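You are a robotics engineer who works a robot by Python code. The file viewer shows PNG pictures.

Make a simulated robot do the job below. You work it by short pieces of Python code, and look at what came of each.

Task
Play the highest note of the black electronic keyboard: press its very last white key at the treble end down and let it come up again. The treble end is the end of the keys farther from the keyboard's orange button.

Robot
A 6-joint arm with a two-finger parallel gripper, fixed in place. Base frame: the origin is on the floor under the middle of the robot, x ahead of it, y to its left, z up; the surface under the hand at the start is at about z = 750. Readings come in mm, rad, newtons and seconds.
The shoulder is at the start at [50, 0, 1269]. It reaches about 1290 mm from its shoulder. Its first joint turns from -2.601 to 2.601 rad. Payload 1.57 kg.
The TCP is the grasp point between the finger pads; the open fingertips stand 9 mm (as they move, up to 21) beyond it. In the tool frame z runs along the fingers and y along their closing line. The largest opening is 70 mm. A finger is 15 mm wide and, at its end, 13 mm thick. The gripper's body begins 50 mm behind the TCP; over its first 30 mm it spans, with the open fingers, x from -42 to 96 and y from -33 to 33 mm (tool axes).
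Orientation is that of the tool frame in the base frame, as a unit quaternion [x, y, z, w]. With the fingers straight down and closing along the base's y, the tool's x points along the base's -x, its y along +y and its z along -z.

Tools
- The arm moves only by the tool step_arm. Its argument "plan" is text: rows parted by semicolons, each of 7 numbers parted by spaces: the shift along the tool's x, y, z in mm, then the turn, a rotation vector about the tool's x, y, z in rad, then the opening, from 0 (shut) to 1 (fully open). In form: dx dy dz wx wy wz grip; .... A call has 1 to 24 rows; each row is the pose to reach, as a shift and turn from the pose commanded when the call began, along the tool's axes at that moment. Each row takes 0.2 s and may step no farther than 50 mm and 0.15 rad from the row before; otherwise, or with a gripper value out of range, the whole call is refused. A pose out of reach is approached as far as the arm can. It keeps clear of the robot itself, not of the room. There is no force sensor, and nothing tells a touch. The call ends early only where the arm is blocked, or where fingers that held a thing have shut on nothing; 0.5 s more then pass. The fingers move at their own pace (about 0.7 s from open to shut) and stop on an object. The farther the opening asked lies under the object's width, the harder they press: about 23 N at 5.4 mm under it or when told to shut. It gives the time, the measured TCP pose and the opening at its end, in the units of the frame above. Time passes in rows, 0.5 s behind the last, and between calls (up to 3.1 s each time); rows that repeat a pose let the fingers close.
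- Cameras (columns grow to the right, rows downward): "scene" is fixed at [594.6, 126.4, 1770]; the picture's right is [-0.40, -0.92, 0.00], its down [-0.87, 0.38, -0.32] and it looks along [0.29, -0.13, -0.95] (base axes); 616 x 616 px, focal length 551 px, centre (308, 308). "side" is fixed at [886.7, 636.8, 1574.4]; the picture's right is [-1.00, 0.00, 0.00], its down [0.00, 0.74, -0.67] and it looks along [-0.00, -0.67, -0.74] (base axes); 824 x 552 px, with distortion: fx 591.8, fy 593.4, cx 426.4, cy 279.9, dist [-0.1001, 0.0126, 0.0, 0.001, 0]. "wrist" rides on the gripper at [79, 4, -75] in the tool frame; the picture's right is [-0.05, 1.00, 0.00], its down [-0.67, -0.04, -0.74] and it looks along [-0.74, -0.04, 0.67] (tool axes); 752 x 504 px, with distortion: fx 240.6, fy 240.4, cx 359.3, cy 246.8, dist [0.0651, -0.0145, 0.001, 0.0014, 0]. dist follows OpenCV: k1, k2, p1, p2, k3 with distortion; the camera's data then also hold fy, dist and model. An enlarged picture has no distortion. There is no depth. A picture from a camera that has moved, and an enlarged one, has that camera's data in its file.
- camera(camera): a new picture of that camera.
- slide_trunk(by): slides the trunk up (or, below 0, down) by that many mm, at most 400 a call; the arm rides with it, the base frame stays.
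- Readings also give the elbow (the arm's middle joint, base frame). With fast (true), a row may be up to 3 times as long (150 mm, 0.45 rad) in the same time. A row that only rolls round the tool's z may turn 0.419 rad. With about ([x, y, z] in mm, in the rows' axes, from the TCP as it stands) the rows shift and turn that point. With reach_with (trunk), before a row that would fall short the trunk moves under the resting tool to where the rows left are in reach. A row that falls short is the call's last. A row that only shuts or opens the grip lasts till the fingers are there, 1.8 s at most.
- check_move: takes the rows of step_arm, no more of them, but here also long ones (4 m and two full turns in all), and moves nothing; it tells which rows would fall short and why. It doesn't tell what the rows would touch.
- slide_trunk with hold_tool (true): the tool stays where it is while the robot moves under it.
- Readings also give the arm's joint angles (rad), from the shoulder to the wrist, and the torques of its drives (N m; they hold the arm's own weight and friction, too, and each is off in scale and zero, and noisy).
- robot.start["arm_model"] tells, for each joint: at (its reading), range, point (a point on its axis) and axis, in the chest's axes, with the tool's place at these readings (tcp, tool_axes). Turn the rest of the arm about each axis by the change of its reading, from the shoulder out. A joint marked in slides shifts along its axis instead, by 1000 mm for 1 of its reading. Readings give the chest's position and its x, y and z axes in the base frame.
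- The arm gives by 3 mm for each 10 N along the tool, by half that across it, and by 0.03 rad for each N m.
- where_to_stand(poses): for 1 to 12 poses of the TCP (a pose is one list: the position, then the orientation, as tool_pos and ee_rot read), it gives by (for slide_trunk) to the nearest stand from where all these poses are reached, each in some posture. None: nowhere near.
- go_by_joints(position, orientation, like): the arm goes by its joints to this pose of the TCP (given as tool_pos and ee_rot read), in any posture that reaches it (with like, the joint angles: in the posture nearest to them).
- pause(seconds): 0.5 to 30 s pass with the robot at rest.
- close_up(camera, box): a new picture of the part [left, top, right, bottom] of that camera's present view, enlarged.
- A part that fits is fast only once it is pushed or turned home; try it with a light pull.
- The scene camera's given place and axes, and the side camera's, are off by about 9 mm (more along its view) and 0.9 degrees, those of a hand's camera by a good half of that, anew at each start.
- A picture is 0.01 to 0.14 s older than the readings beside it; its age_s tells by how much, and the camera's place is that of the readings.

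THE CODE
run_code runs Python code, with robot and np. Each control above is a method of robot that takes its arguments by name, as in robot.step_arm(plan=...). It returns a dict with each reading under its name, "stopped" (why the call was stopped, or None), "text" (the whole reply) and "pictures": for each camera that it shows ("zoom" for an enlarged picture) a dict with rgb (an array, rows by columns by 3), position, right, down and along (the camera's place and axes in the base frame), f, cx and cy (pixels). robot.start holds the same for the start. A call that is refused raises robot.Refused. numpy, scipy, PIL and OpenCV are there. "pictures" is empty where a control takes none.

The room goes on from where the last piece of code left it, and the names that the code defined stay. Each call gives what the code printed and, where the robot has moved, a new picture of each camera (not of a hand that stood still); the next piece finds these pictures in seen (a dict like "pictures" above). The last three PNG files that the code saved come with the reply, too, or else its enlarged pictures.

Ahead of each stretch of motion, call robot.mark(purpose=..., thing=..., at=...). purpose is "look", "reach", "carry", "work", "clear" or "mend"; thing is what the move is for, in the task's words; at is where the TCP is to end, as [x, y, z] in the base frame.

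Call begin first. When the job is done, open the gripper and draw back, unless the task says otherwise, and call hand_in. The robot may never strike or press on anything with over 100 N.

Request:
begin()

```text
The code runs in /workdir/runs/start0.
time: 0.0
tool_pos: [665.3, -263.6, 1083.1]
ee_rot: [0.001, 1.0, 0.001, 0.0]
grip_width: 69.5
joint angles: [0.405, 0.0, 0.099, 0.091, 0.0, -1.571, -0.405]
joint torques: [0.11, 0.03, 0.02, -0.09, -0.02, -0.05, 0.0]
elbow: [573.2, -227.5, 1267.5]
trunk travel left (down, up): [-764.0, 206.0]
chest position: [-0.4, 0.1, 1268.4]
chest axes: [[1.0, 0.0, 0.0001], [0.0, 1.0, 0.0], [-0.0001, 0.0, 1.0]]
at 0 s; pictures: scene, wrist, side
```

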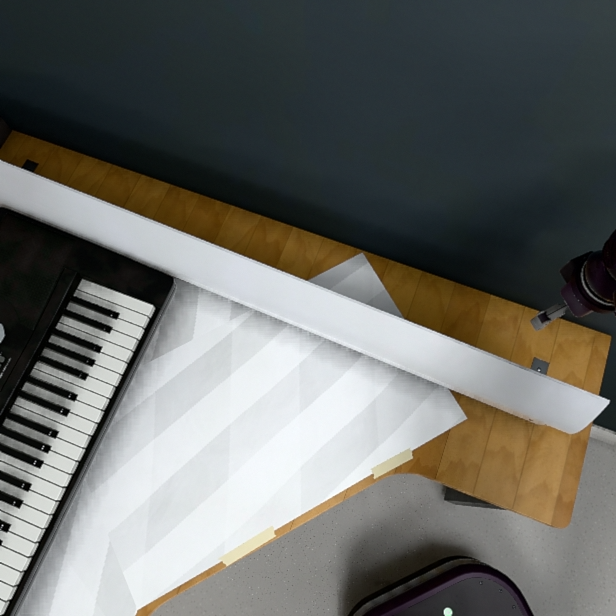

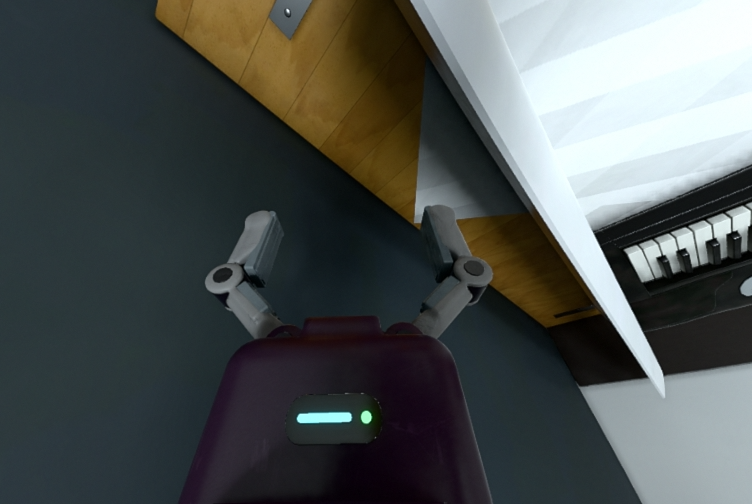

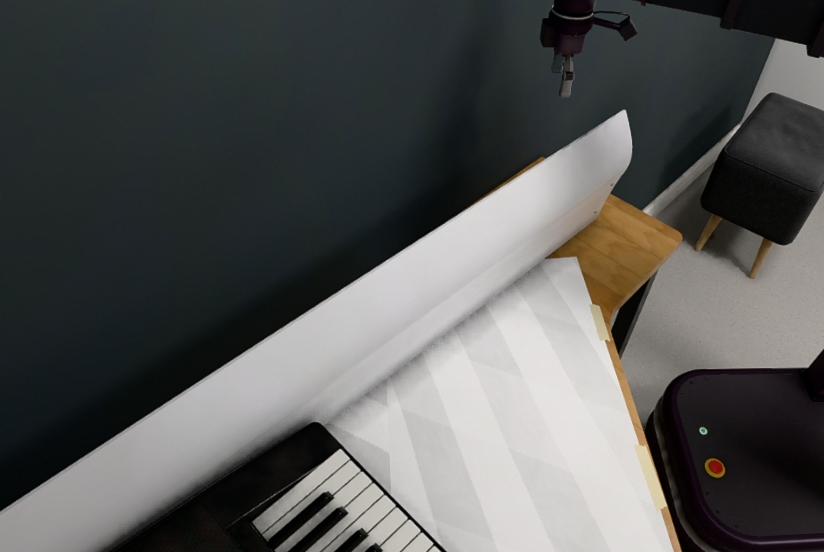

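```python
import pprint
s=robot.start
for k,v in s.items():
    if k!='pictures': print(k); pprint.pprint(v)
for k,p in s['pictures'].items():
    print(k,{a:b for a,b in p.items() if a!='rgb'})
from PIL import Image
z1=robot.close_up(camera='scene',box=[0,200,210,410])
z2=robot.close_up(camera='side',box=[200,392,440,552])
z3=robot.close_up(camera='wrist',box=[572,160,752,340])
```

```text
stopped
None
text
('time: 0.0\n'
 'tool_pos: [665.3, -263.6, 1083.1]\n'
 'ee_rot: [0.001, 1.0, 0.001, 0.0]\n'
 'grip_width: 69.5\n'
 'joint angles: [0.405, 0.0, 0.099, 0.091, 0.0, -1.571, -0.405]\n'
 'joint torques: [0.11, 0.03, 0.02, -0.09, -0.02, -0.05, 0.0]\n'
 'elbow: [573.2, -227.5, 1267.5]\n'
 'trunk travel left (down, up): [-764.0, 206.0]\n'
 'chest position: [-0.4, 0.1, 1268.4]\n'
 'chest axes: [[1.0, 0.0, 0.0001], [0.0, 1.0, 0.0], [-0.0001, 0.0, 1.0]]')
time
0.0
tool_pos
[665.3, -263.6, 1083.1]
ee_rot
[0.001, 1.0, 0.001, 0.0]
grip_width
69.5
joint angles
[0.405, 0.0, 0.099, 0.091, 0.0, -1.571, -0.405]
joint torques
[0.11, 0.03, 0.02, -0.09, -0.02, -0.05, 0.0]
elbow
[573.2, -227.5, 1267.5]
trunk travel left (down, up)
[-764.0, 206.0]
chest position
[-0.4, 0.1, 1268.4]
chest axes
[[1.0, 0.0, 0.0001], [0.0, 1.0, 0.0], [-0.0001, 0.0, 1.0]]
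arm_model
{'at': [0.40457, 0.00017, 0.09948, 0.09041, 0.0, -1.5708, -0.40457],
 'axis': [[-0.0001, 0.0, -1.0],
          [0.0, 0.0, 0.0],
          [0.9193, -0.3936, 0.0],
          [0.9193, -0.3936, 0.0],
          [0.9193, -0.3936, 0.0],
          [-0.3936, -0.9193, 0.0001],
          [-0.0001, -0.0001, -1.0]],
 'point': [[50.1, 0.0, -109.8],
           [50.1, 0.0, 0.2],
           [472.5, -180.9, 0.1],
           [573.9, -224.3, 0.1],
           [573.9, -224.3, 0.1],
           [665.9, -263.6, 0.1],
           [665.9, -263.7, -64.9]],
 'range': [[-2.56563, 2.56563],
           [0.0, 0.0],
           [0.0, 0.31416],
           [0.0, 0.31416],
           [-2.86234, 2.86234],
           [-2.00713, 2.00713],
           [-3.00197, 3.00197]],
 'slides': [False, False, True, True, False, False, False],
 'tcp': [665.9, -263.7, -186.0],
 'tool_axes': [[-1.0, 0.0, 0.0001],
               [0.0, 1.0, -0.0001],
               [-0.0001, -0.0001, -1.0]]}
scene {'position': array([ 594.6,  126.4, 1770. ]), 'right': array([-0.4029, -0.9152,  0.    ]), 'down': array([-0.868 ,  0.3821, -0.3173]), 'along': array([ 0.2904, -0.1278, -0.9483]), 'f': 550.6, 'cx': 308.0, 'cy': 308.0, 'age_s': 0.105}
wrist {'position': array([ 586.5, -259. , 1157.2]), 'right': array([5.410e-02, 9.986e-01, 1.000e-04]), 'down': array([ 0.6652, -0.0361,  0.7457]), 'along': array([ 0.7447, -0.0402, -0.6662]), 'f': 240.6, 'cx': 359.3, 'cy': 246.8, 'fy': 240.4, 'dist': array([ 0.0651, -0.0145,  0.001 ,  0.0014,  0.    ]), 'model': 'radial', 'age_s': 0.074}
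side {'position': array([ 886.7,  636.8, 1574.4]), 'right': array([-1.    ,  0.0024,  0.    ]), 'down': array([ 0.0018,  0.7444, -0.6677]), 'along': array([-0.0016, -0.6677, -0.7444]), 'f': 591.8, 'cx': 426.4, 'cy': 279.9, 'fy': 593.4, 'dist': array([-0.1001,  0.0126,  0.    ,  0.001 ,  0.    ]), 'model': 'radial', 'age_s': 0.108}
at 0 s; pictures: 002_zoom.png, 003_zoom.png, 004_zoom.png
```

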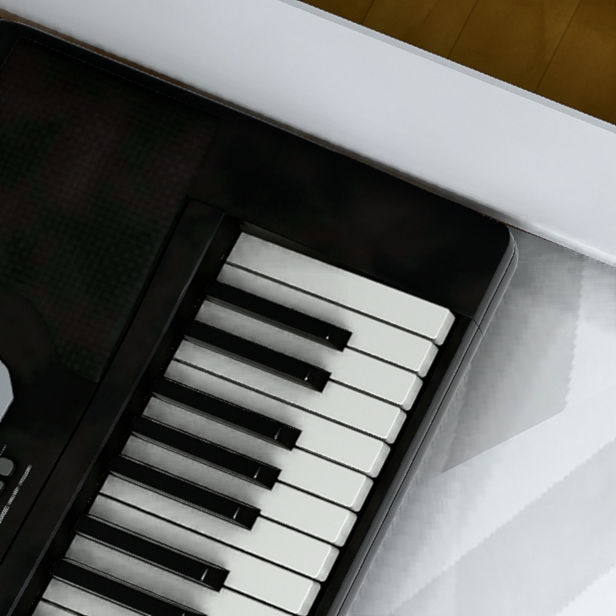

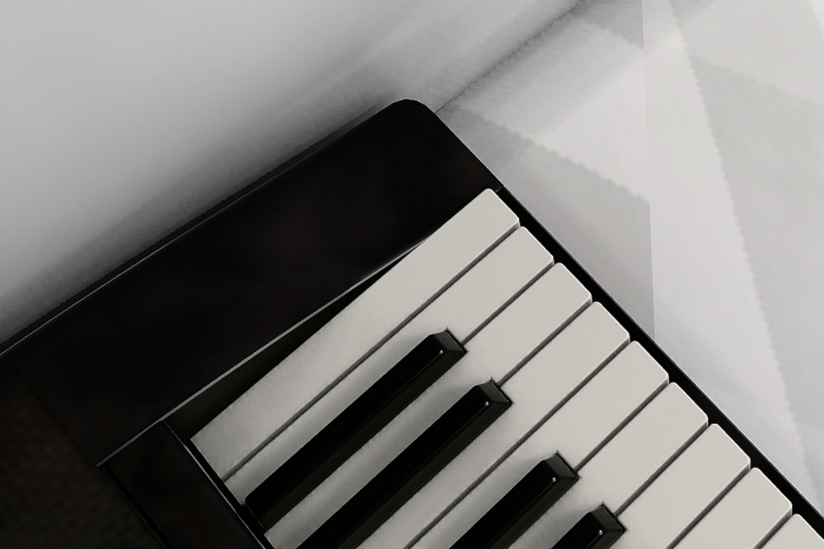

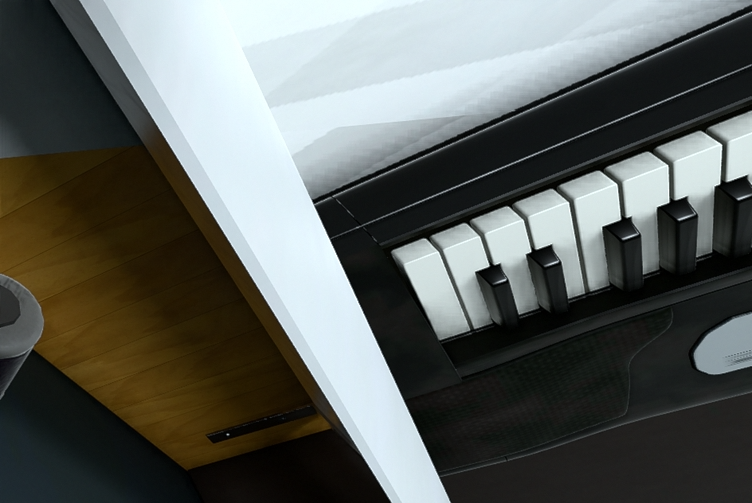

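```python
import cv2
def ray(p,u,v):
    fy=p.get('fy',p['f'])
    if p.get('dist') is not None:
        K=np.array([[p['f'],0,p['cx']],[0,fy,p['cy']],[0,0,1.]])
        x,y=cv2.undistortPointsIter(np.array([[[u,v]]],float),K,np.array(p['dist'],float),None,None,(3,100,1e-10))[0,0]
    else:
        x,y=(u-p['cx'])/p['f'],(v-p['cy'])/fy
    d=x*np.array(p['right'])+y*np.array(p['down'])+np.array(p['along'])
    return np.array(p['position'],float),d/np.linalg.norm(d)
def tri(*rs):
    A=np.zeros((3,3));b=np.zeros(3)
    for o,d in rs:
        M=np.eye(3)-np.outer(d,d);A+=M;b+=M@o
    X=np.linalg.solve(A,b)
    return X.round(1),[round(float(np.linalg.norm(np.cross(X-o,d))),1) for o,d in rs]
def atz(r,z):
    o,d=r;return (o+d*(z-o[2])/d[2]).round(1)
def proj(p,X):
    d=np.array(X,float)-p['position'];c=np.array([d@p['right'],d@p['down'],d@p['along']])
    K=np.array([[p['f'],0,p['cx']],[0,p.get('fy',p['f']),p['cy']],[0,0,1.]])
    D=np.array(p['dist'],float) if p.get('dist') is not None else np.zeros(5)
    return cv2.projectPoints(c[None],np.zeros(3),np.zeros(3),K,D)[0][0,0].round(1)
Z1,Z2,Z3=[z['pictures']['zoom'] for z in (z1,z2,z3)]
for Z in (Z1,Z2,Z3): print({a:b for a,b in Z.items() if a!='rgb'})
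print('front outer',tri(ray(Z1,449,310),ray(Z2,488,187)),tri(ray(Z1,449,310),ray(Z2,488,187),ray(Z3,400,263)))
print('front inner',tri(ray(Z1,433,341),ray(Z2,521,224)),tri(ray(Z1,433,341),ray(Z2,521,224),ray(Z3,439,250)))
print('back outer',tri(ray(Z1,242,232),ray(Z2,191,439)),tri(ray(Z1,242,232),ray(Z2,191,439),ray(Z3,440,341)))
print('back inner',tri(ray(Z1,226,262),ray(Z2,224,481)),tri(ray(Z1,226,262),ray(Z2,224,481),ray(Z3,472,331)))
P=s['pictures']
print('divider top corner',tri(ray(P['scene'],609,401),ray(P['side'],625,110)))
print('table corner',tri(ray(P['scene'],568,527),ray(P['side'],682,236)))
z4=robot.close_up(camera='scene',box=[0,300,160,460])
z5=robot.close_up(camera='scene',box=[0,456,160,616])
```

```text
{'position': array([ 594.6,  126.4, 1770. ]), 'right': array([-0.4029, -0.9152,  0.    ]), 'down': array([-0.868 ,  0.3821, -0.3173]), 'along': array([ 0.2904, -0.1278, -0.9483]), 'f': 1615.1, 'cx': 903.5, 'cy': 316.8, 'age_s': 0.105}
{'position': array([ 886.7,  636.8, 1574.4]), 'right': array([-1.    ,  0.0024,  0.    ]), 'down': array([ 0.0018,  0.7444, -0.6677]), 'along': array([-0.0016, -0.6677, -0.7444]), 'f': 1915.0, 'cx': 770.6, 'cy': -363.1, 'age_s': 0.108}
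{'position': array([ 586.5, -259. , 1157.2]), 'right': array([5.410e-02, 9.986e-01, 1.000e-04]), 'down': array([ 0.6652, -0.0361,  0.7457]), 'along': array([ 0.7447, -0.0402, -0.6662]), 'f': 703.9, 'cx': -338.7, 'cy': 243.4, 'age_s': 0.074}
front outer (array([1010.4,  258.8,  797.9]), [2.4, 2.4]) (array([1007.2,  261.9,  818. ]), [7.1, 7.3, 6.4])
front inner (array([995.1, 275. , 796.6]), [2.7, 2.7]) (array([992. , 278.1, 818.5]), [7.7, 7.9, 7.0])
back outer (array([1117.9,  364.5,  794.2]), [1.3, 1.3]) (array([1110.9,  365.8,  819.3]), [8.4, 7.7, 7.5])
back inner (array([1102.3,  380.1,  793.2]), [1.6, 1.6]) (array([1095.9,  380.9,  819.2]), [8.6, 8.3, 8.3])
divider top corner (array([ 528.2, -306.7,  991.9]), [8.2, 8.2])
table corner (array([ 343.5, -271.8,  707. ]), [10.2, 10.2])
at 0 s; pictures: 005_zoom.png, 006_zoom.png
```

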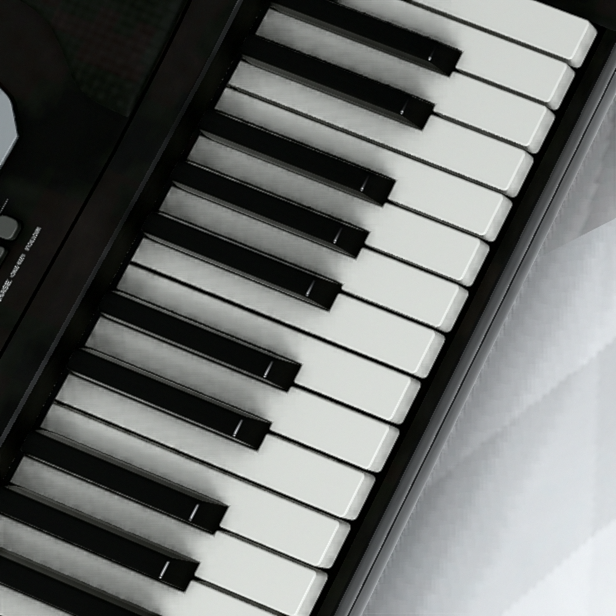

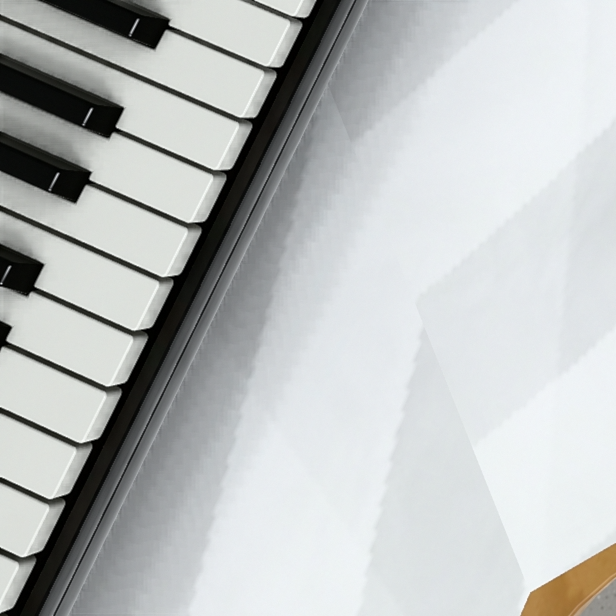

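```python
z6=robot.close_up(camera='scene',box=[456,280,616,440])
z7=robot.close_up(camera='side',box=[460,0,760,200])
z8=robot.close_up(camera='side',box=[480,150,720,310])
Z6,Z7,Z8=[z['pictures']['zoom'] for z in (z6,z7,z8)]
```

```text
at 0 s; pictures: 007_zoom.png, 008_zoom.png, 009_zoom.png
```

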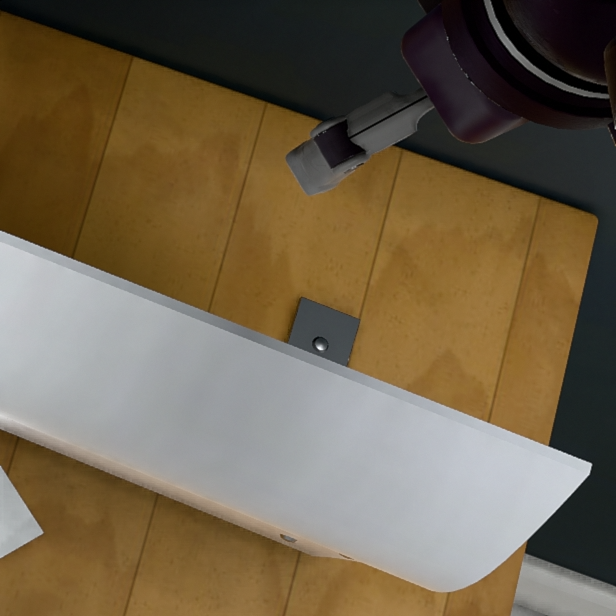

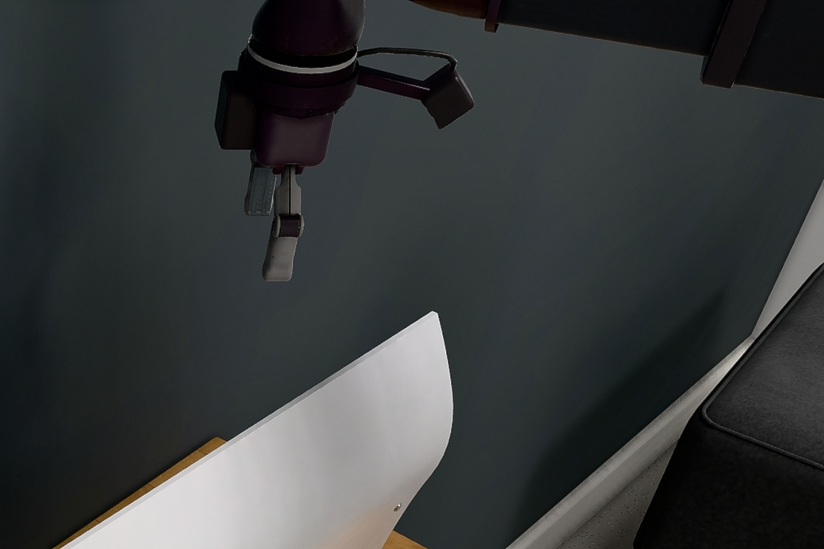

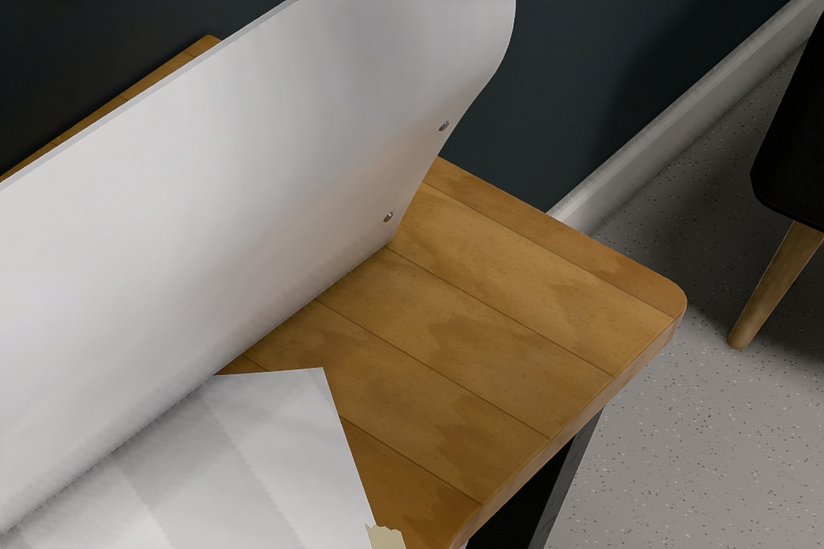

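```python
z9=robot.close_up(camera='scene',box=[0,320,70,390])
z10=robot.close_up(camera='wrist',box=[130,0,430,200])
z11=robot.close_up(camera='wrist',box=[452,220,752,420])
Z9,Z10,Z11=[z['pictures']['zoom'] for z in (z9,z10,z11)]
```

```text
at 0 s; pictures: 010_zoom.png, 011_zoom.png, 012_zoom.png
```

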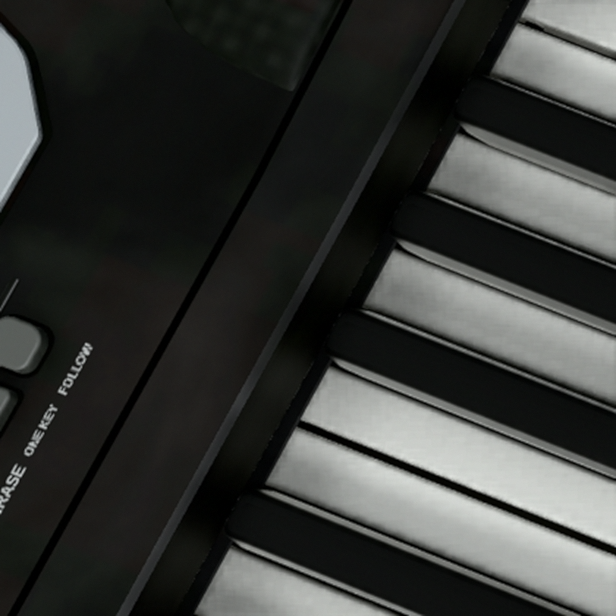

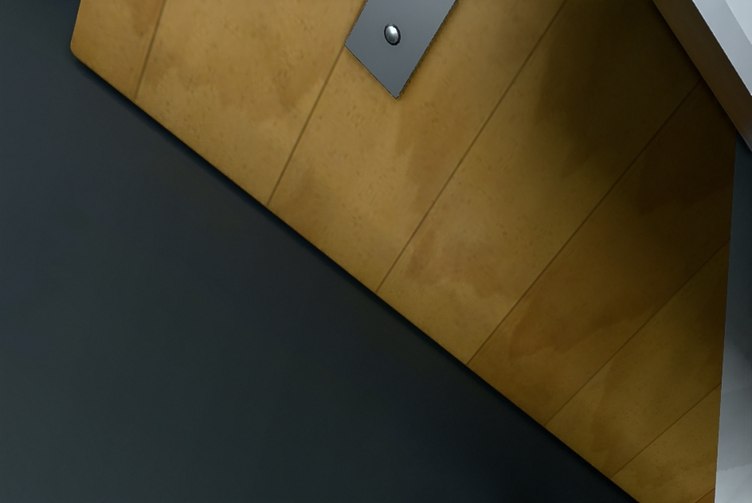

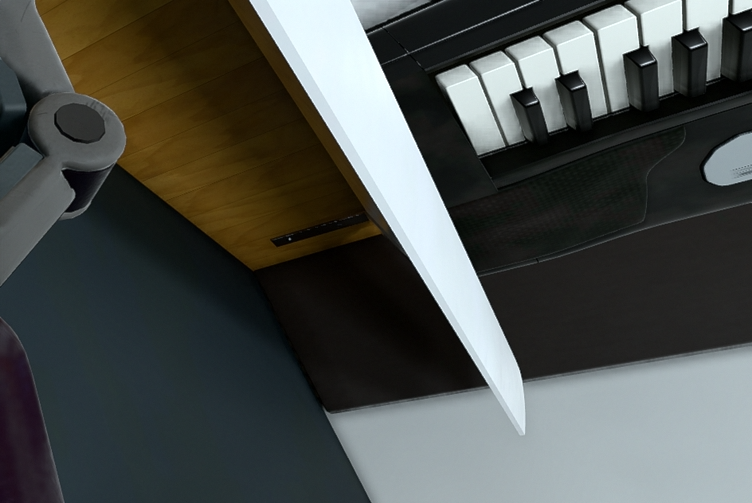

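```python
from scipy.optimize import least_squares
from scipy.spatial.transform import Rotation as R
Sc,Si,Wr=P['scene'],P['side'],P['wrist']
obs={
'fo':[('sc',Z1,449,310),('si',Z2,488,187),('w',Z3,400,263)],
'fi':[('sc',Z1,433,341),('si',Z2,521,224),('w',Z3,439,250)],
'bo':[('sc',Z1,242,232),('si',Z2,191,439),('w',Z3,440,341)],
'bi':[('sc',Z1,226,262),('si',Z2,224,481),('w',Z3,472,331)],
'divtop':[('sc',Z6,591,464),('si',Z7,433,311)],
'T_corner':[('sc',Z6,599,214),('si',Z8,208,33),('w',Z10,69,54)],
'T_cloth1':[('sc',Z6,43,533),('si',Z8,323,367)],
'screw1':[('sc',Z6,289,539),('si',Z8,388,217)],
'bolt':[('sc',Z6,320,344),('w',Z10,392,34)],
'br1':[('sc',Z6,301,297),('w',Z10,397,98)],
'br2':[('sc',Z6,359,319),('w',Z10,345,46)],
'T_pl1':[('sc',Z6,539,196),('w',Z10,136,98)],
'T_pl2':[('sc',Z6,401,149),('w',Z10,268,206)],
'T_pl3':[('sc',Z6,266,102),('w',Z10,376,292)],
'T_pl4':[('sc',Z6,132,57),('w',Z10,467,365)],
'T_cloth2':[('sc',Sc,363,252.5),('w',Wr,414.5,222.5)],
}
def adj(p,c):
    q=dict(p);Rm=R.from_rotvec(c[3:]).as_matrix()
    q['position']=np.array(p['position'])+c[:3]
    for k in('right','down','along'): q[k]=Rm@np.array(p[k])
    return q
def projf(p,X):
    d=np.array(X,float)-p['position'];c=np.array([d@p['right'],d@p['down'],d@p['along']])
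    K=np.array([[p['f'],0,p['cx']],[0,p.get('fy',p['f']),p['cy']],[0,0,1.]])
    D=np.array(p['dist'],float) if p.get('dist') is not None else np.zeros(5)
    return cv2.projectPoints(c[None],np.zeros(3),np.zeros(3),K,D)[0][0,0]
names=list(obs);cams=['sc','si','w']
X0=np.array([tri(*[ray(p,u,v) for c,p,u,v in obs[n]])[0] for n in names])
def res(x):
    C={c:x[6*i:6*i+6] for i,c in enumerate(cams)};zt=x[18];X=x[19:].reshape(-1,3);r=[]
    for n,Xi in zip(names,X):
        for c,p,u,v in obs[n]: r+=list((projf(adj(p,C[c]),Xi)-[u,v])/1.5)
        if n.startswith('T_'): r.append((Xi[2]-zt)/1.)
    for c in cams:
        k=.55 if c=='w' else 1
        r+=list(C[c][:3]/(6*k))+list(C[c][3:]/(0.01*k))
    r.append((zt-750)/4)
    r+=list((X[1:4,2]-X[0,2])/1.5)
    return np.array(r)
sol=least_squares(res,np.r_[np.zeros(18),750,X0.ravel()],x_scale='jac')
C={c:sol.x[6*i:6*i+6] for i,c in enumerate(cams)}
np.set_printoptions(suppress=True,precision=3)
print(sol.cost,C,sol.x[18])
for n,Xi in zip(names,sol.x[19:].reshape(-1,3)): print(n,Xi.round(1))
ztop=sol.x[19:].reshape(-1,3)[4,2]
print('div top line',atz(ray(adj(Sc,C['sc']),0,160),ztop),atz(ray(adj(Si,C['si']),0,510),ztop),atz(ray(adj(Z11,C['w']),520,435),ztop))
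print('kb corner',tri(ray(adj(Z1,C['sc']),510,230),ray(adj(Z2,C['si']),410,100)))
print('div foot',atz(ray(adj(Z8,C['si']),388,243),750),atz(ray(adj(Z8,C['si']),215,375),750),atz(ray(adj(Z2,C['si']),440,110),750))
for uv in [(0,205),(175,277),(440,385),(572,433)]:
    print('bulge',[atz(ray(adj(Sc,C['sc']),*uv),z) for z in (850,900,950)])
```

```text
7.539892214545378 {'sc': array([-0.655,  0.277,  2.345,  0.012, -0.003, -0.009]), 'si': array([ 1.031, -4.611, -1.404, -0.007, -0.003,  0.002]), 'w': array([-0.114,  1.311,  1.789, -0.005,  0.001,  0.004])} 746.9524472118081
fo [1007.9  262.4  823.2]
fi [992.8 278.5 823.2]
bo [1111.5  365.8  823.9]
bi [1096.3  380.9  823.4]
divtop [ 535.1 -292.2 1007.8]
T_corner [ 618.1 -509.5  747. ]
T_cloth1 [ 594.3 -180.2  747. ]
screw1 [ 545.9 -269.9  785. ]
bolt [ 618.8 -347.5  749.2]
br1 [ 642.6 -351.1  750.1]
br2 [ 621.8 -371.4  749.4]
T_pl1 [ 637.2 -487.1  746.8]
T_pl2 [ 687.3 -438.3  746.9]
T_pl3 [ 736.7 -389.7  746.9]
T_pl4 [ 786.1 -340.5  746.9]
T_cloth2 [ 970.6 -152.1  746.9]
div top line [1266.7  380.8 1007.8] [1320.2  430.2 1007.8] [1346.2  451.5 1007.8]
kb corner (array([1050.1,  211.8,  805.9]), [0.5, 0.5])
div foot [ 535.8 -285.7  750. ] [ 659.4 -170.9  750. ] [1046.5  186.8  750. ]
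bulge [array([1308.1,  457.8,  850. ]), array([1269.4,  439.9,  900. ]), array([1230.7,  421.9,  950. ])]
bulge [array([1031.5,  204.9,  850. ]), array([1007.8,  200.7,  900. ]), array([984. , 196.4, 950. ])]
bulge [array([ 661.7, -135.3,  850. ]), array([ 658.1, -121.1,  900. ]), array([ 654.4, -106.9,  950. ])]
bulge [array([ 503.5, -293.2,  850. ]), array([ 508.4, -270.5,  900. ]), array([ 513.3, -247.7,  950. ])]
at 0 s; pictures: none, as the robot has not moved
```

```python
def atplane(r,p0,n):
    o,d=r;n=np.array(n,float);return o+d*((np.array(p0)-o)@n)/(d@n)
T=np.array([1,1,0])/2**.5;S=np.array([-1,1,0])/2**.5
K0=np.array([1000.3,270.5,823.2])
def st(X): return np.array([(X-K0)@S,(X-K0)@T,X[2]]).round(1)
p0=[535.1,-292.2,1007.8];n=[.73,.683,0]
print('side');
for uv in [(437,313),(447,350),(452,390),(453,420),(449,445),(440,466),(420,490),(400,520),(385,545)]:
    print(st(atplane(ray(adj(Z7,C['si']),*uv),p0,n)))
print(st(atplane(ray(adj(Z8,C['si']),388,243),p0,n)))
print('scene')
for uv in [(591,472),(560,507),(527,543),(500,567),(470,586),(447,592),(425,589)]:
    print(st(atplane(ray(adj(Z6,C['sc']),*uv),p0,n)))
print('silhouette near key')
for uv in [(0,15),(250,112),(510,222),(616,265)]:
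    print([st(atz(ray(adj(Z1,C['sc']),*uv),z)) for z in (880,900,920)])
for uv in [(0,428),(425,589)]:
    print([st(atz(ray(adj(Z6,C['sc']),*uv),z)) for z in (880,900,920)])
print('top',[st(atz(ray(adj(Z1,C['sc']),*uv),1008)) for uv in [(280,0),(616,134)]])
print('hand')
for uv in [(215,125),(222,72),(220,148),(248,45),(255,15),(365,10),(473,100),(440,128),(263,278),(292,280)]:
    print(uv,(atplane(ray(adj(Z7,C['si']),*uv),[665.3,-263.6 if uv[1]<200 else -222,0],[0,1,0])-s['tool_pos']).round(0))
z12=robot.close_up(camera='scene',box=[95,255,195,355]);Z12=z12['pictures']['zoom']
z13=robot.close_up(camera='side',box=[265,415,400,505]);Z13=z13['pictures']['zoom']
z14=robot.close_up(camera='wrist',box=[585,215,705,295]);Z14=z14['pictures']['zoom']
```

```text
side
[ -65.5 -726.7 1007.7]
[ -50.7 -726.2  985.4]
[ -38.7 -725.8  958.7]
[ -31.4 -725.6  937.3]
[ -28.7 -725.5  917.1]
[ -30.5 -725.6  897.5]
[ -39.9 -725.9  870.3]
[ -48.4 -726.2  836.9]
[ -54.5 -726.4  808.4]
[ -67.1 -726.8  745.4]
scene
[ -65.6 -726.7 1009.3]
[ -54.7 -726.4  992. ]
[ -43.3 -726.   972.7]
[ -35.9 -725.7  955.1]
[ -30.7 -725.6  933. ]
[ -30.3 -725.5  913.2]
[ -33.9 -725.7  891.1]
silhouette near key
[array([-76.2, 326. , 880. ]), array([-70.3, 310. , 900. ]), array([-64.4, 293.9, 920. ])]
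[array([-71.6, 146.9, 880. ]), array([-65.8, 134.9, 900. ]), array([-60.1, 122.9, 920. ])]
[array([-61.7, -33.2, 880. ]), array([-56.2, -41.2, 900. ]), array([-50.6, -49.2, 920. ])]
[array([ -58.8, -103.7,  880. ]), array([ -53.4, -110.1,  900. ]), array([ -47.9, -116.5,  920. ])]
[array([ -39.5, -549. ,  880. ]), array([ -34.4, -545.5,  900. ]), array([ -29.3, -541.9,  920. ])]
[array([ -36.6, -729.9,  880. ]), array([ -31.7, -722.2,  900. ]), array([ -26.7, -714.6,  920. ])]
top [array([ -99.1,   86.3, 1008. ]), array([ -90.2, -115. , 1008. ])]
hand
(215, 125) [44.  0. 69.]
(222, 72) [ 44.   0. 101.]
(220, 148) [39.  0. 55.]
(248, 45) [ 32.   0. 117.]
(255, 15) [ 30.   0. 134.]
(365, 10) [-32.   0. 136.]
(473, 100) [-108.    0.   84.]
(440, 128) [-93.  -0.  67.]
(263, 278) [ 8. 42. -9.]
(292, 280) [-10.  42. -10.]
at 0 s; pictures: 013_zoom.png, 014_zoom.png, 015_zoom.png
```

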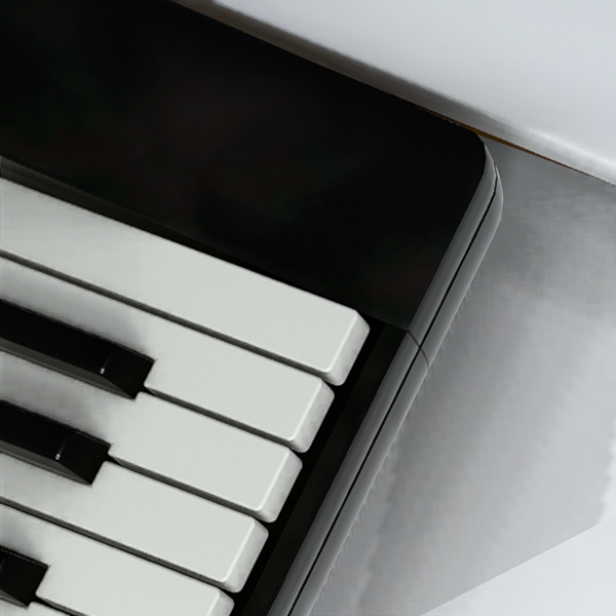

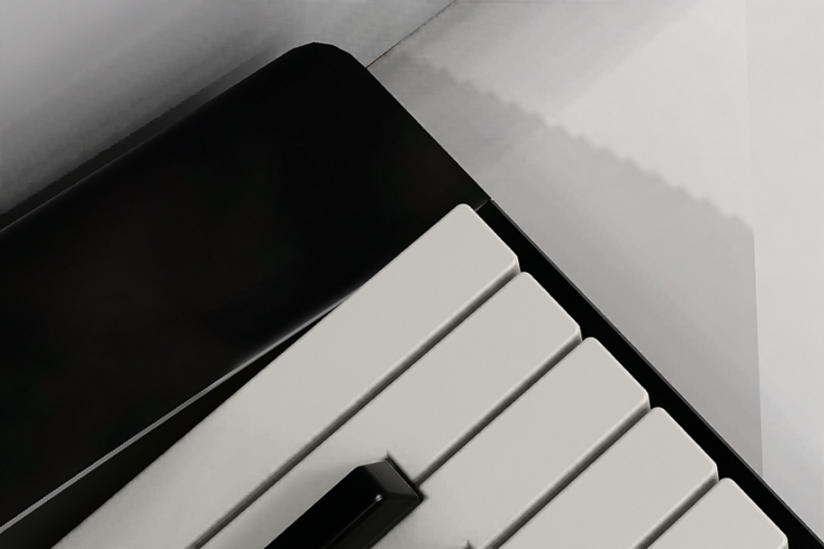

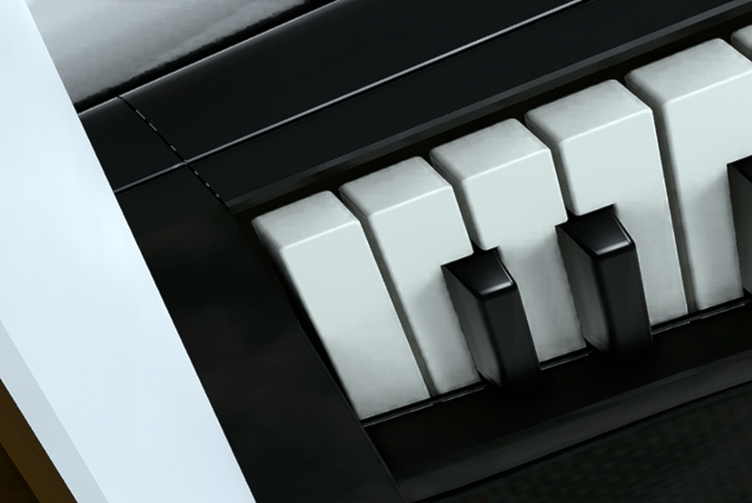

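```python
cur_p=np.array(s['tool_pos']);cur_R=R.from_quat([0,1,0,0])
R0=R.from_quat([0,1,0,0])
def rows(poses,p=None,Rc=None):
    p=cur_p if p is None else p;Rc=cur_R if Rc is None else Rc
    out=[]
    for q,Rq,g in poses:
        d=Rc.inv().apply(np.array(q)-p);w=(Rc.inv()*Rq).as_rotvec()
        out.append(' '.join(f'{v:.2f}' for v in d)+' '+' '.join(f'{v:.4f}' for v in w)+f' {g:.2f}')
    return '; '.join(out)
Rk=R.from_rotvec(-T*np.radians(6))*R.from_euler('z',-45,degrees=True)*R0
print(Rk.as_matrix().T)
hov=K0+T*20+[0,0,60]
print(robot.check_move(plan=rows([([800,100,1083],R0,0),([hov[0]-20,hov[1]+20,1083],Rk,0),(hov+[0,0,150],Rk,0),(hov+[0,0,100],Rk,0),(hov,Rk,0)]))['text'])
print(robot.where_to_stand(poses=[list(hov)+list(Rk.as_quat()),list(hov-[0,0,55])+list(Rk.as_quat())])['text'])
# what the hand camera would see along the way
def wcam(p,Rt):
    q=dict(Wr);Rr=(Rt*R.from_quat(s['ee_rot']).inv())
    q['position']=np.array(p)+Rr.apply(Wr['position']-s['tool_pos'])
    for k in('right','down','along'): q[k]=Rr.apply(Wr[k])
    return q
for f in (.2,.35,.5):
  p=cur_p+f*(np.array([990,310,1083])-cur_p)
  for yaw in (0,10,20,30):
    q=wcam(p,R.from_euler('z',yaw,degrees=True)*R0)
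    vis=[ss for ss in range(0,1000,20) if (lambda X:(lambda d:d@q['along']>0 and abs(d@q['right'])/(d@q['along'])<1.5 and abs(d@q['down'])/(d@q['along'])<.95)(X-q['position']))(K0+S*ss+T*220)]
    print(f,p.round(),yaw,'arm swing',round(np.degrees(np.arctan2(p[1],p[0]-50)+.405)),max(vis) if vis else None)
print('scene sees keys to',st(atz(ray(adj(Sc,C['sc']),10,612),823)))
```

```text
[[-0.703  0.703 -0.105]
 [ 0.707  0.707  0.   ]
 [ 0.074 -0.074 -0.995]]
would fall short: row 3, 4, 5 (row 3: the arm can't take that pose from this posture; short by 58.0 mm and 0.0 rad; the last pose is in reach with the trunk moved by -200.0 mm; with reach_with the robot looks for a place from which the rows are in reach)
by: None
0.2 [ 730. -149. 1083.] 0 arm swing 11 160
0.2 [ 730. -149. 1083.] 10 arm swing 11 300
0.2 [ 730. -149. 1083.] 20 arm swing 11 440
0.2 [ 730. -149. 1083.] 30 arm swing 11 620
0.35 [ 779.  -63. 1083.] 0 arm swing 18 200
0.35 [ 779.  -63. 1083.] 10 arm swing 18 300
0.35 [ 779.  -63. 1083.] 20 arm swing 18 440
0.35 [ 779.  -63. 1083.] 30 arm swing 18 600
0.5 [ 828.   23. 1083.] 0 arm swing 25 220
0.5 [ 828.   23. 1083.] 10 arm swing 25 320
0.5 [ 828.   23. 1083.] 20 arm swing 25 420
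0.5 [ 828.   23. 1083.] 30 arm swing 25 560
scene sees keys to [518.2 -10.8 823. ]
at 0 s; pictures: scene, wrist, side
```

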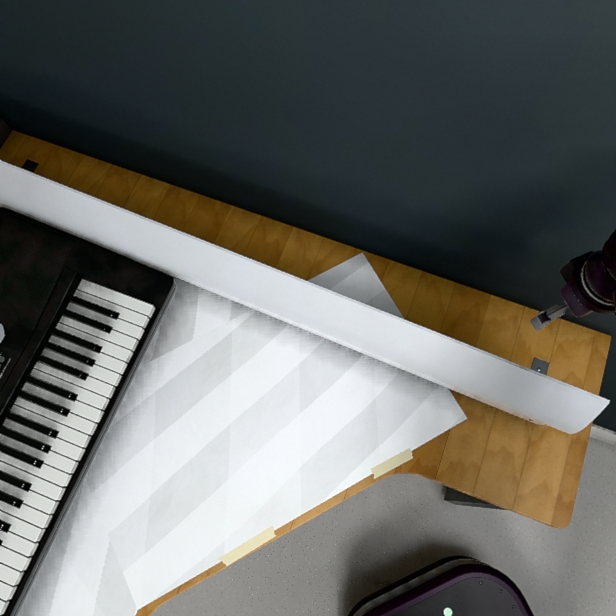

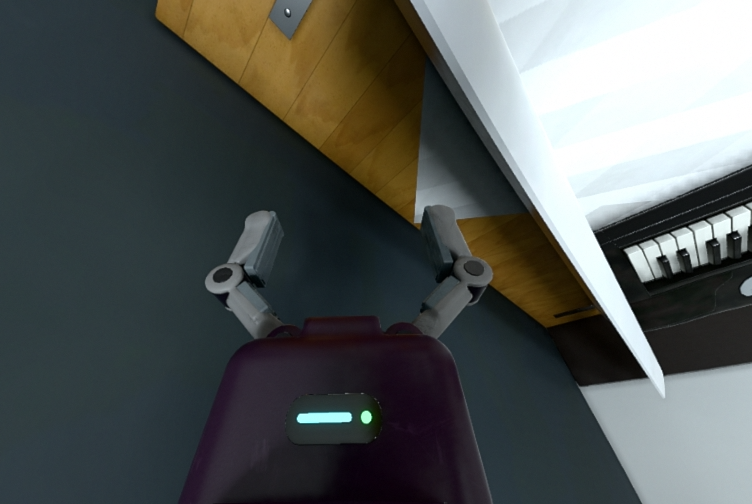

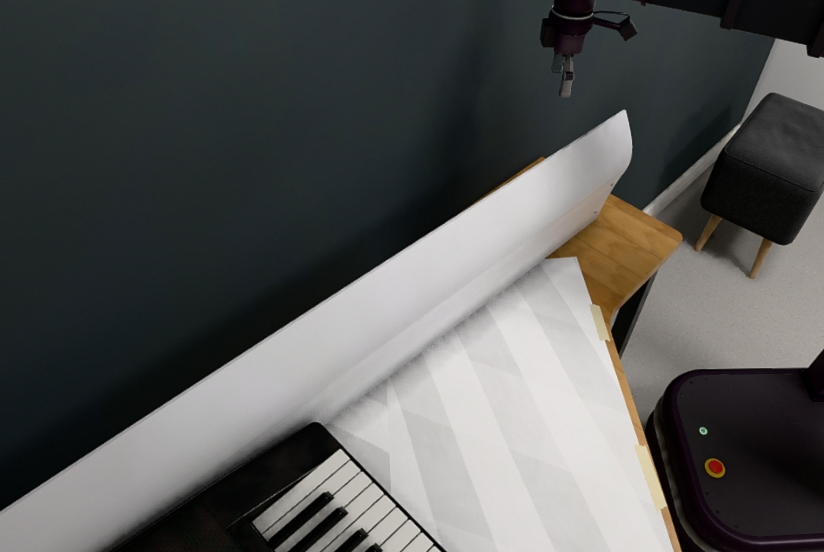

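```python
for dz in (-2,-5,-10,-20,-30,-40,-50,-60,-100,10,30,50):
    print(dz,robot.check_move(plan=rows([(cur_p+[0,0,dz],R0,1)]))['text'])
for dz in (0,-10,-20,-30,-40,-50):
    print('key',dz,robot.check_move(plan=rows([([hov[0],hov[1],1083],Rk,0),([hov[0],hov[1],1083+dz],Rk,0)]))['text'])
for dz in (0,10,20,30,40):
    print(dz,robot.where_to_stand(poses=[list(hov)+list(Rk.as_quat()),list(hov-[0,0,dz])+list(Rk.as_quat())])['text'])
```

```text
-2 every row is in reach
-5 would fall short: row 1 (row 1: the arm can't take that pose from this posture; short by 5.0 mm and 0.0 rad; no clear posture reaches the last pose from here; with reach_with the robot looks for a place from which the rows are in reach)
-10 would fall short: row 1 (row 1: the arm can't take that pose from this posture; short by 10.0 mm and 0.0 rad; no clear posture reaches the last pose from here; with reach_with the robot looks for a place from which the rows are in reach)
-20 would fall short: row 1 (row 1: the arm can't take that pose from this posture; short by 20.0 mm and 0.0 rad; no clear posture reaches the last pose from here; with reach_with the robot looks for a place from which the rows are in reach)
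-30 would fall short: row 1 (row 1: the arm can't take that pose from this posture; short by 30.0 mm and 0.0 rad; no clear posture reaches the last pose from here; with reach_with the robot looks for a place from which the rows are in reach)
-40 would fall short: row 1 (row 1: the arm can't take that pose from this posture; short by 40.0 mm and 0.0 rad; no clear posture reaches the last pose from here; with reach_with the robot looks for a place from which the rows are in reach)
-50 would fall short: row 1 (row 1: the arm can't take that pose from this posture; short by 50.0 mm and 0.0 rad; the last pose is in reach with the trunk moved by -50.0 mm; with reach_with the robot looks for a place from which the rows are in reach)
-60 would fall short: row 1 (row 1: the arm can't take that pose from this posture; short by 60.0 mm and 0.0 rad; no clear posture reaches the last pose from here; with reach_with the robot looks for a place from which the rows are in reach)
-100 would fall short: row 1 (row 1: the arm can't take that pose from this posture; short by 100.0 mm and 0.0 rad; the last pose is in reach with the trunk moved by -100.0 mm; with reach_with the robot looks for a place from which the rows are in reach)
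10 would fall short: row 1 (row 1: the arm can't take that pose from this posture; short by 10.0 mm and 0.0 rad; no clear posture reaches the last pose from here; with reach_with the robot looks for a place from which the rows are in reach)
30 would fall short: row 1 (row 1: the arm can't take that pose from this posture; short by 30.0 mm and 0.0 rad; no clear posture reaches the last pose from here; with reach_with the robot looks for a place from which the rows are in reach)
50 would fall short: row 1 (row 1: the arm can't take that pose from this posture; short by 50.0 mm and 0.0 rad; the last pose is in reach with the trunk moved by 50.0 mm; with reach_with the robot looks for a place from which the rows are in reach)
key 0 every row is in reach
key -10 would fall short: row 2 (row 2: the arm can't take that pose from this posture; short by 11.0 mm and 0.0 rad; no clear posture reaches the last pose from here; with reach_with the robot looks for a place from which the rows are in reach)
key -20 would fall short: row 2 (row 2: the arm can't take that pose from this posture; short by 21.0 mm and 0.0 rad; no clear posture reaches the last pose from here; with reach_with the robot looks for a place from which the rows are in reach)
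key -30 would fall short: row 2 (row 2: the arm can't take that pose from this posture; short by 30.0 mm and 0.0 rad; no clear posture reaches the last pose from here; with reach_with the robot looks for a place from which the rows are in reach)
key -40 would fall short: row 2 (row 2: the arm can't take that pose from this posture; short by 40.0 mm and 0.0 rad; no clear posture reaches the last pose from here; with reach_with the robot looks for a place from which the rows are in reach)
key -50 would fall short: row 2 (row 2: the arm can't take that pose from this posture; short by 50.0 mm and 0.0 rad; the last pose is in reach with the trunk moved by -50.0 mm; with reach_with the robot looks for a place from which the rows are in reach)
0 by: -200.0
10 by: None
20 by: None
30 by: None
40 by: None
at 0 s; pictures: scene, wrist, side
```

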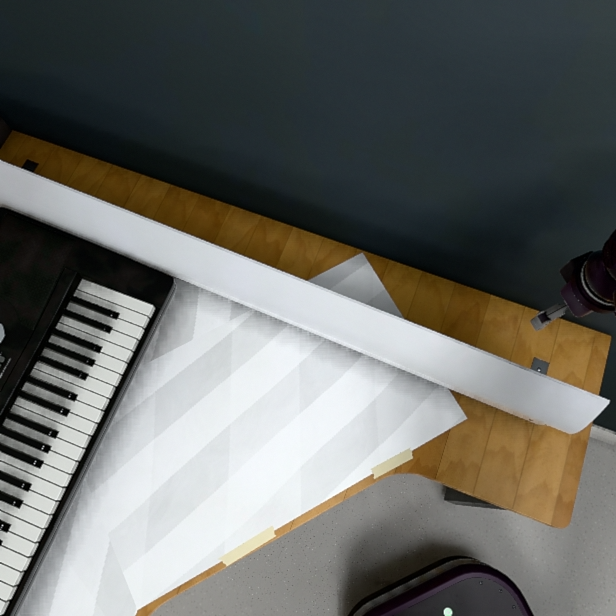

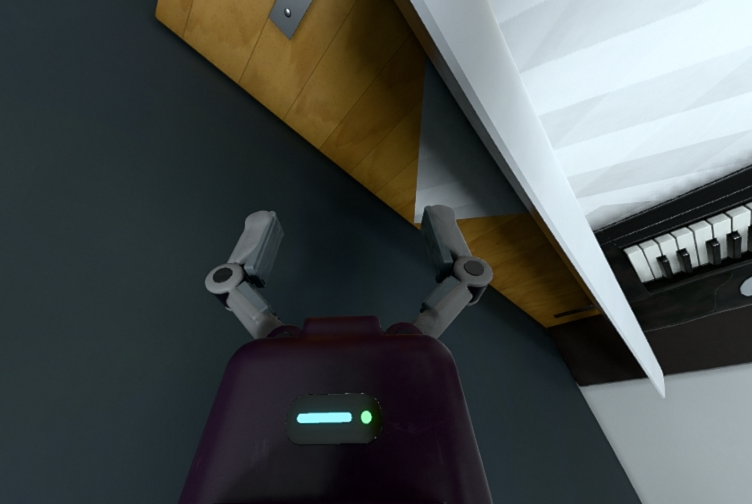

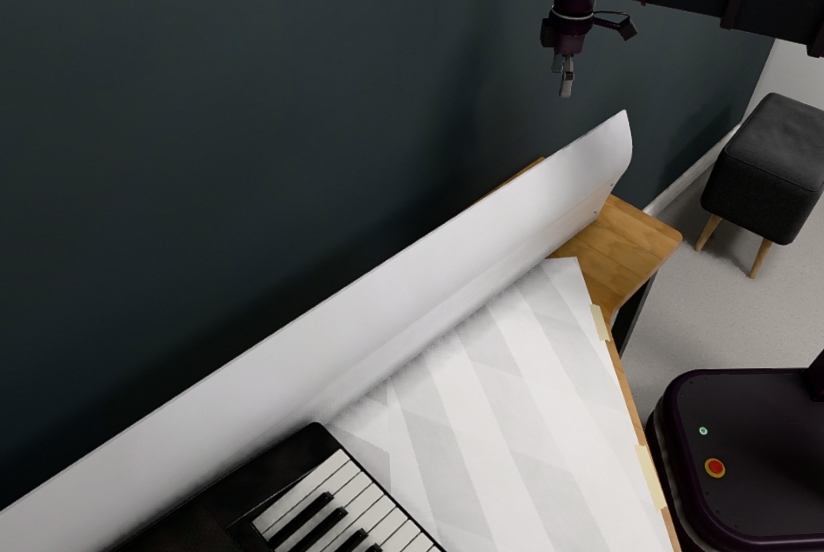

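```python
def ease(n):
    u=np.arange(1,n+1)/n
    return 0.35*u+0.65*(1-np.cos(np.pi*u))/2
def go(p1,R1,g,n):
    global cur_p,cur_R
    p1=np.array(p1,float);w=(cur_R.inv()*R1).as_rotvec()
    r=robot.step_arm(plan=rows([(cur_p+f*(p1-cur_p),cur_R*R.from_rotvec(w*f),g) for f in ease(n)]))
    cur_p,cur_R=p1,R1
    print(r['text']);return r
hov=K0+T*20+S*2
robot.mark(purpose='reach',thing='last white key at the treble end of the keyboard',at=[float(hov[0]),float(hov[1]),875.0])
r1=go([790,20,1083.1],R.from_euler('z',32,degrees=True)*R0,0,10)
```

```text
time: 2.5
tool_pos: [790.2, 20.6, 1082.1]
ee_rot: [-0.275, 0.962, 0.0, 0.002]
grip_width: 0.1
joint angles: [-0.028, 0.0, 0.134, 0.126, 0.0, -1.567, -0.531]
joint torques: [0.35, 0.03, -0.02, -0.07, 0.04, 0.06, -0.02]
elbow: [686.0, 16.7, 1267.4]
joints allow a turn about the tool's z of: [3.491, -2.443]
trunk travel left (down, up): [-764.0, 206.0]
chest position: [-0.3, 0.1, 1268.4]
chest axes: [[1.0, 0.0, 0.0], [0.0, 1.0, 0.0], [0.0, 0.0, 1.0]]
at 2 s; pictures: scene, wrist, side
```

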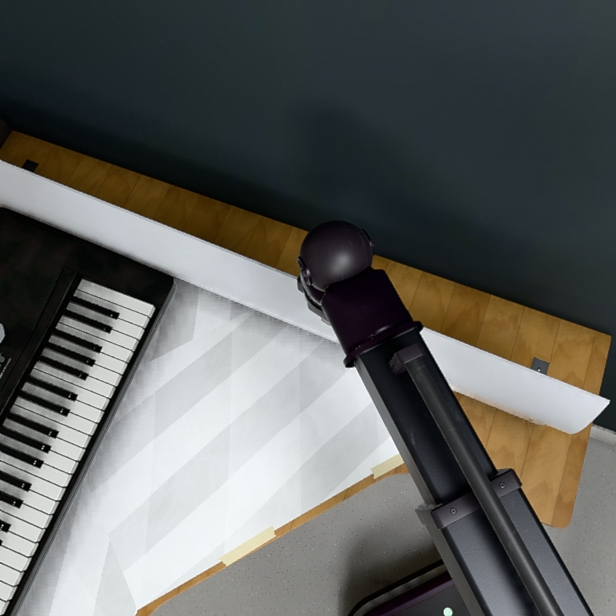

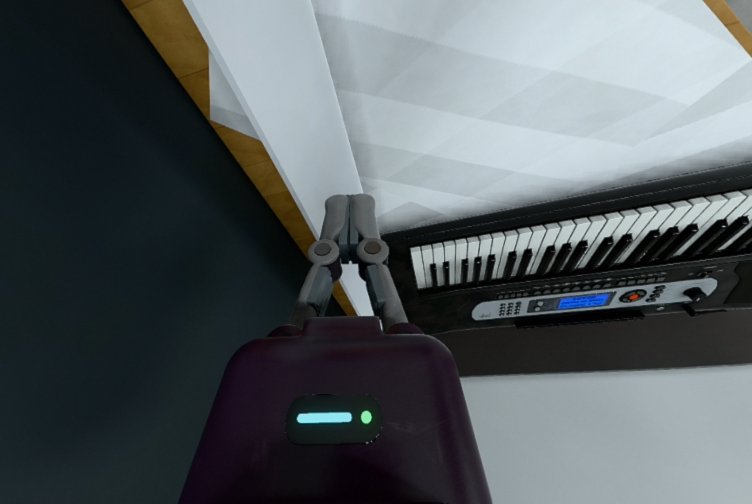

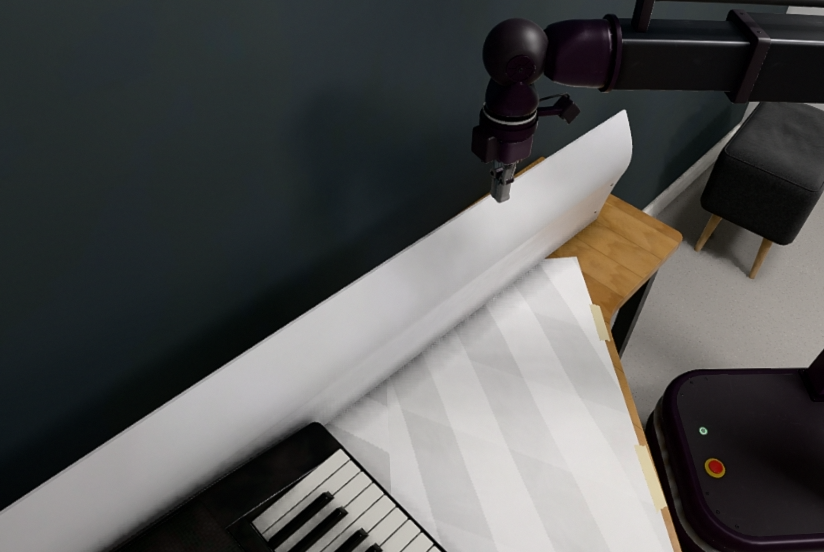

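```python
W1=seen['wrist']
Z15=robot.close_up(camera='wrist',box=[512,170,752,330])['pictures']['zoom']
Z16=robot.close_up(camera='wrist',box=[385,220,505,300])['pictures']['zoom']
Z17=robot.close_up(camera='side',box=[425,105,590,215])['pictures']['zoom']
print('orange',st(atz(ray(adj(W1,C['w']),634,296),850)),'keys to',st(atz(ray(adj(W1,C['w']),750,192),823)),st(atz(ray(adj(W1,C['w']),750,243),823)))
```

```text
orange [460.8 264.6 850. ] keys to [513.4   0.1 823. ] [607.2 148.7 823. ]
at 2 s; pictures: 045_zoom.png, 046_zoom.png, 047_zoom.png
```

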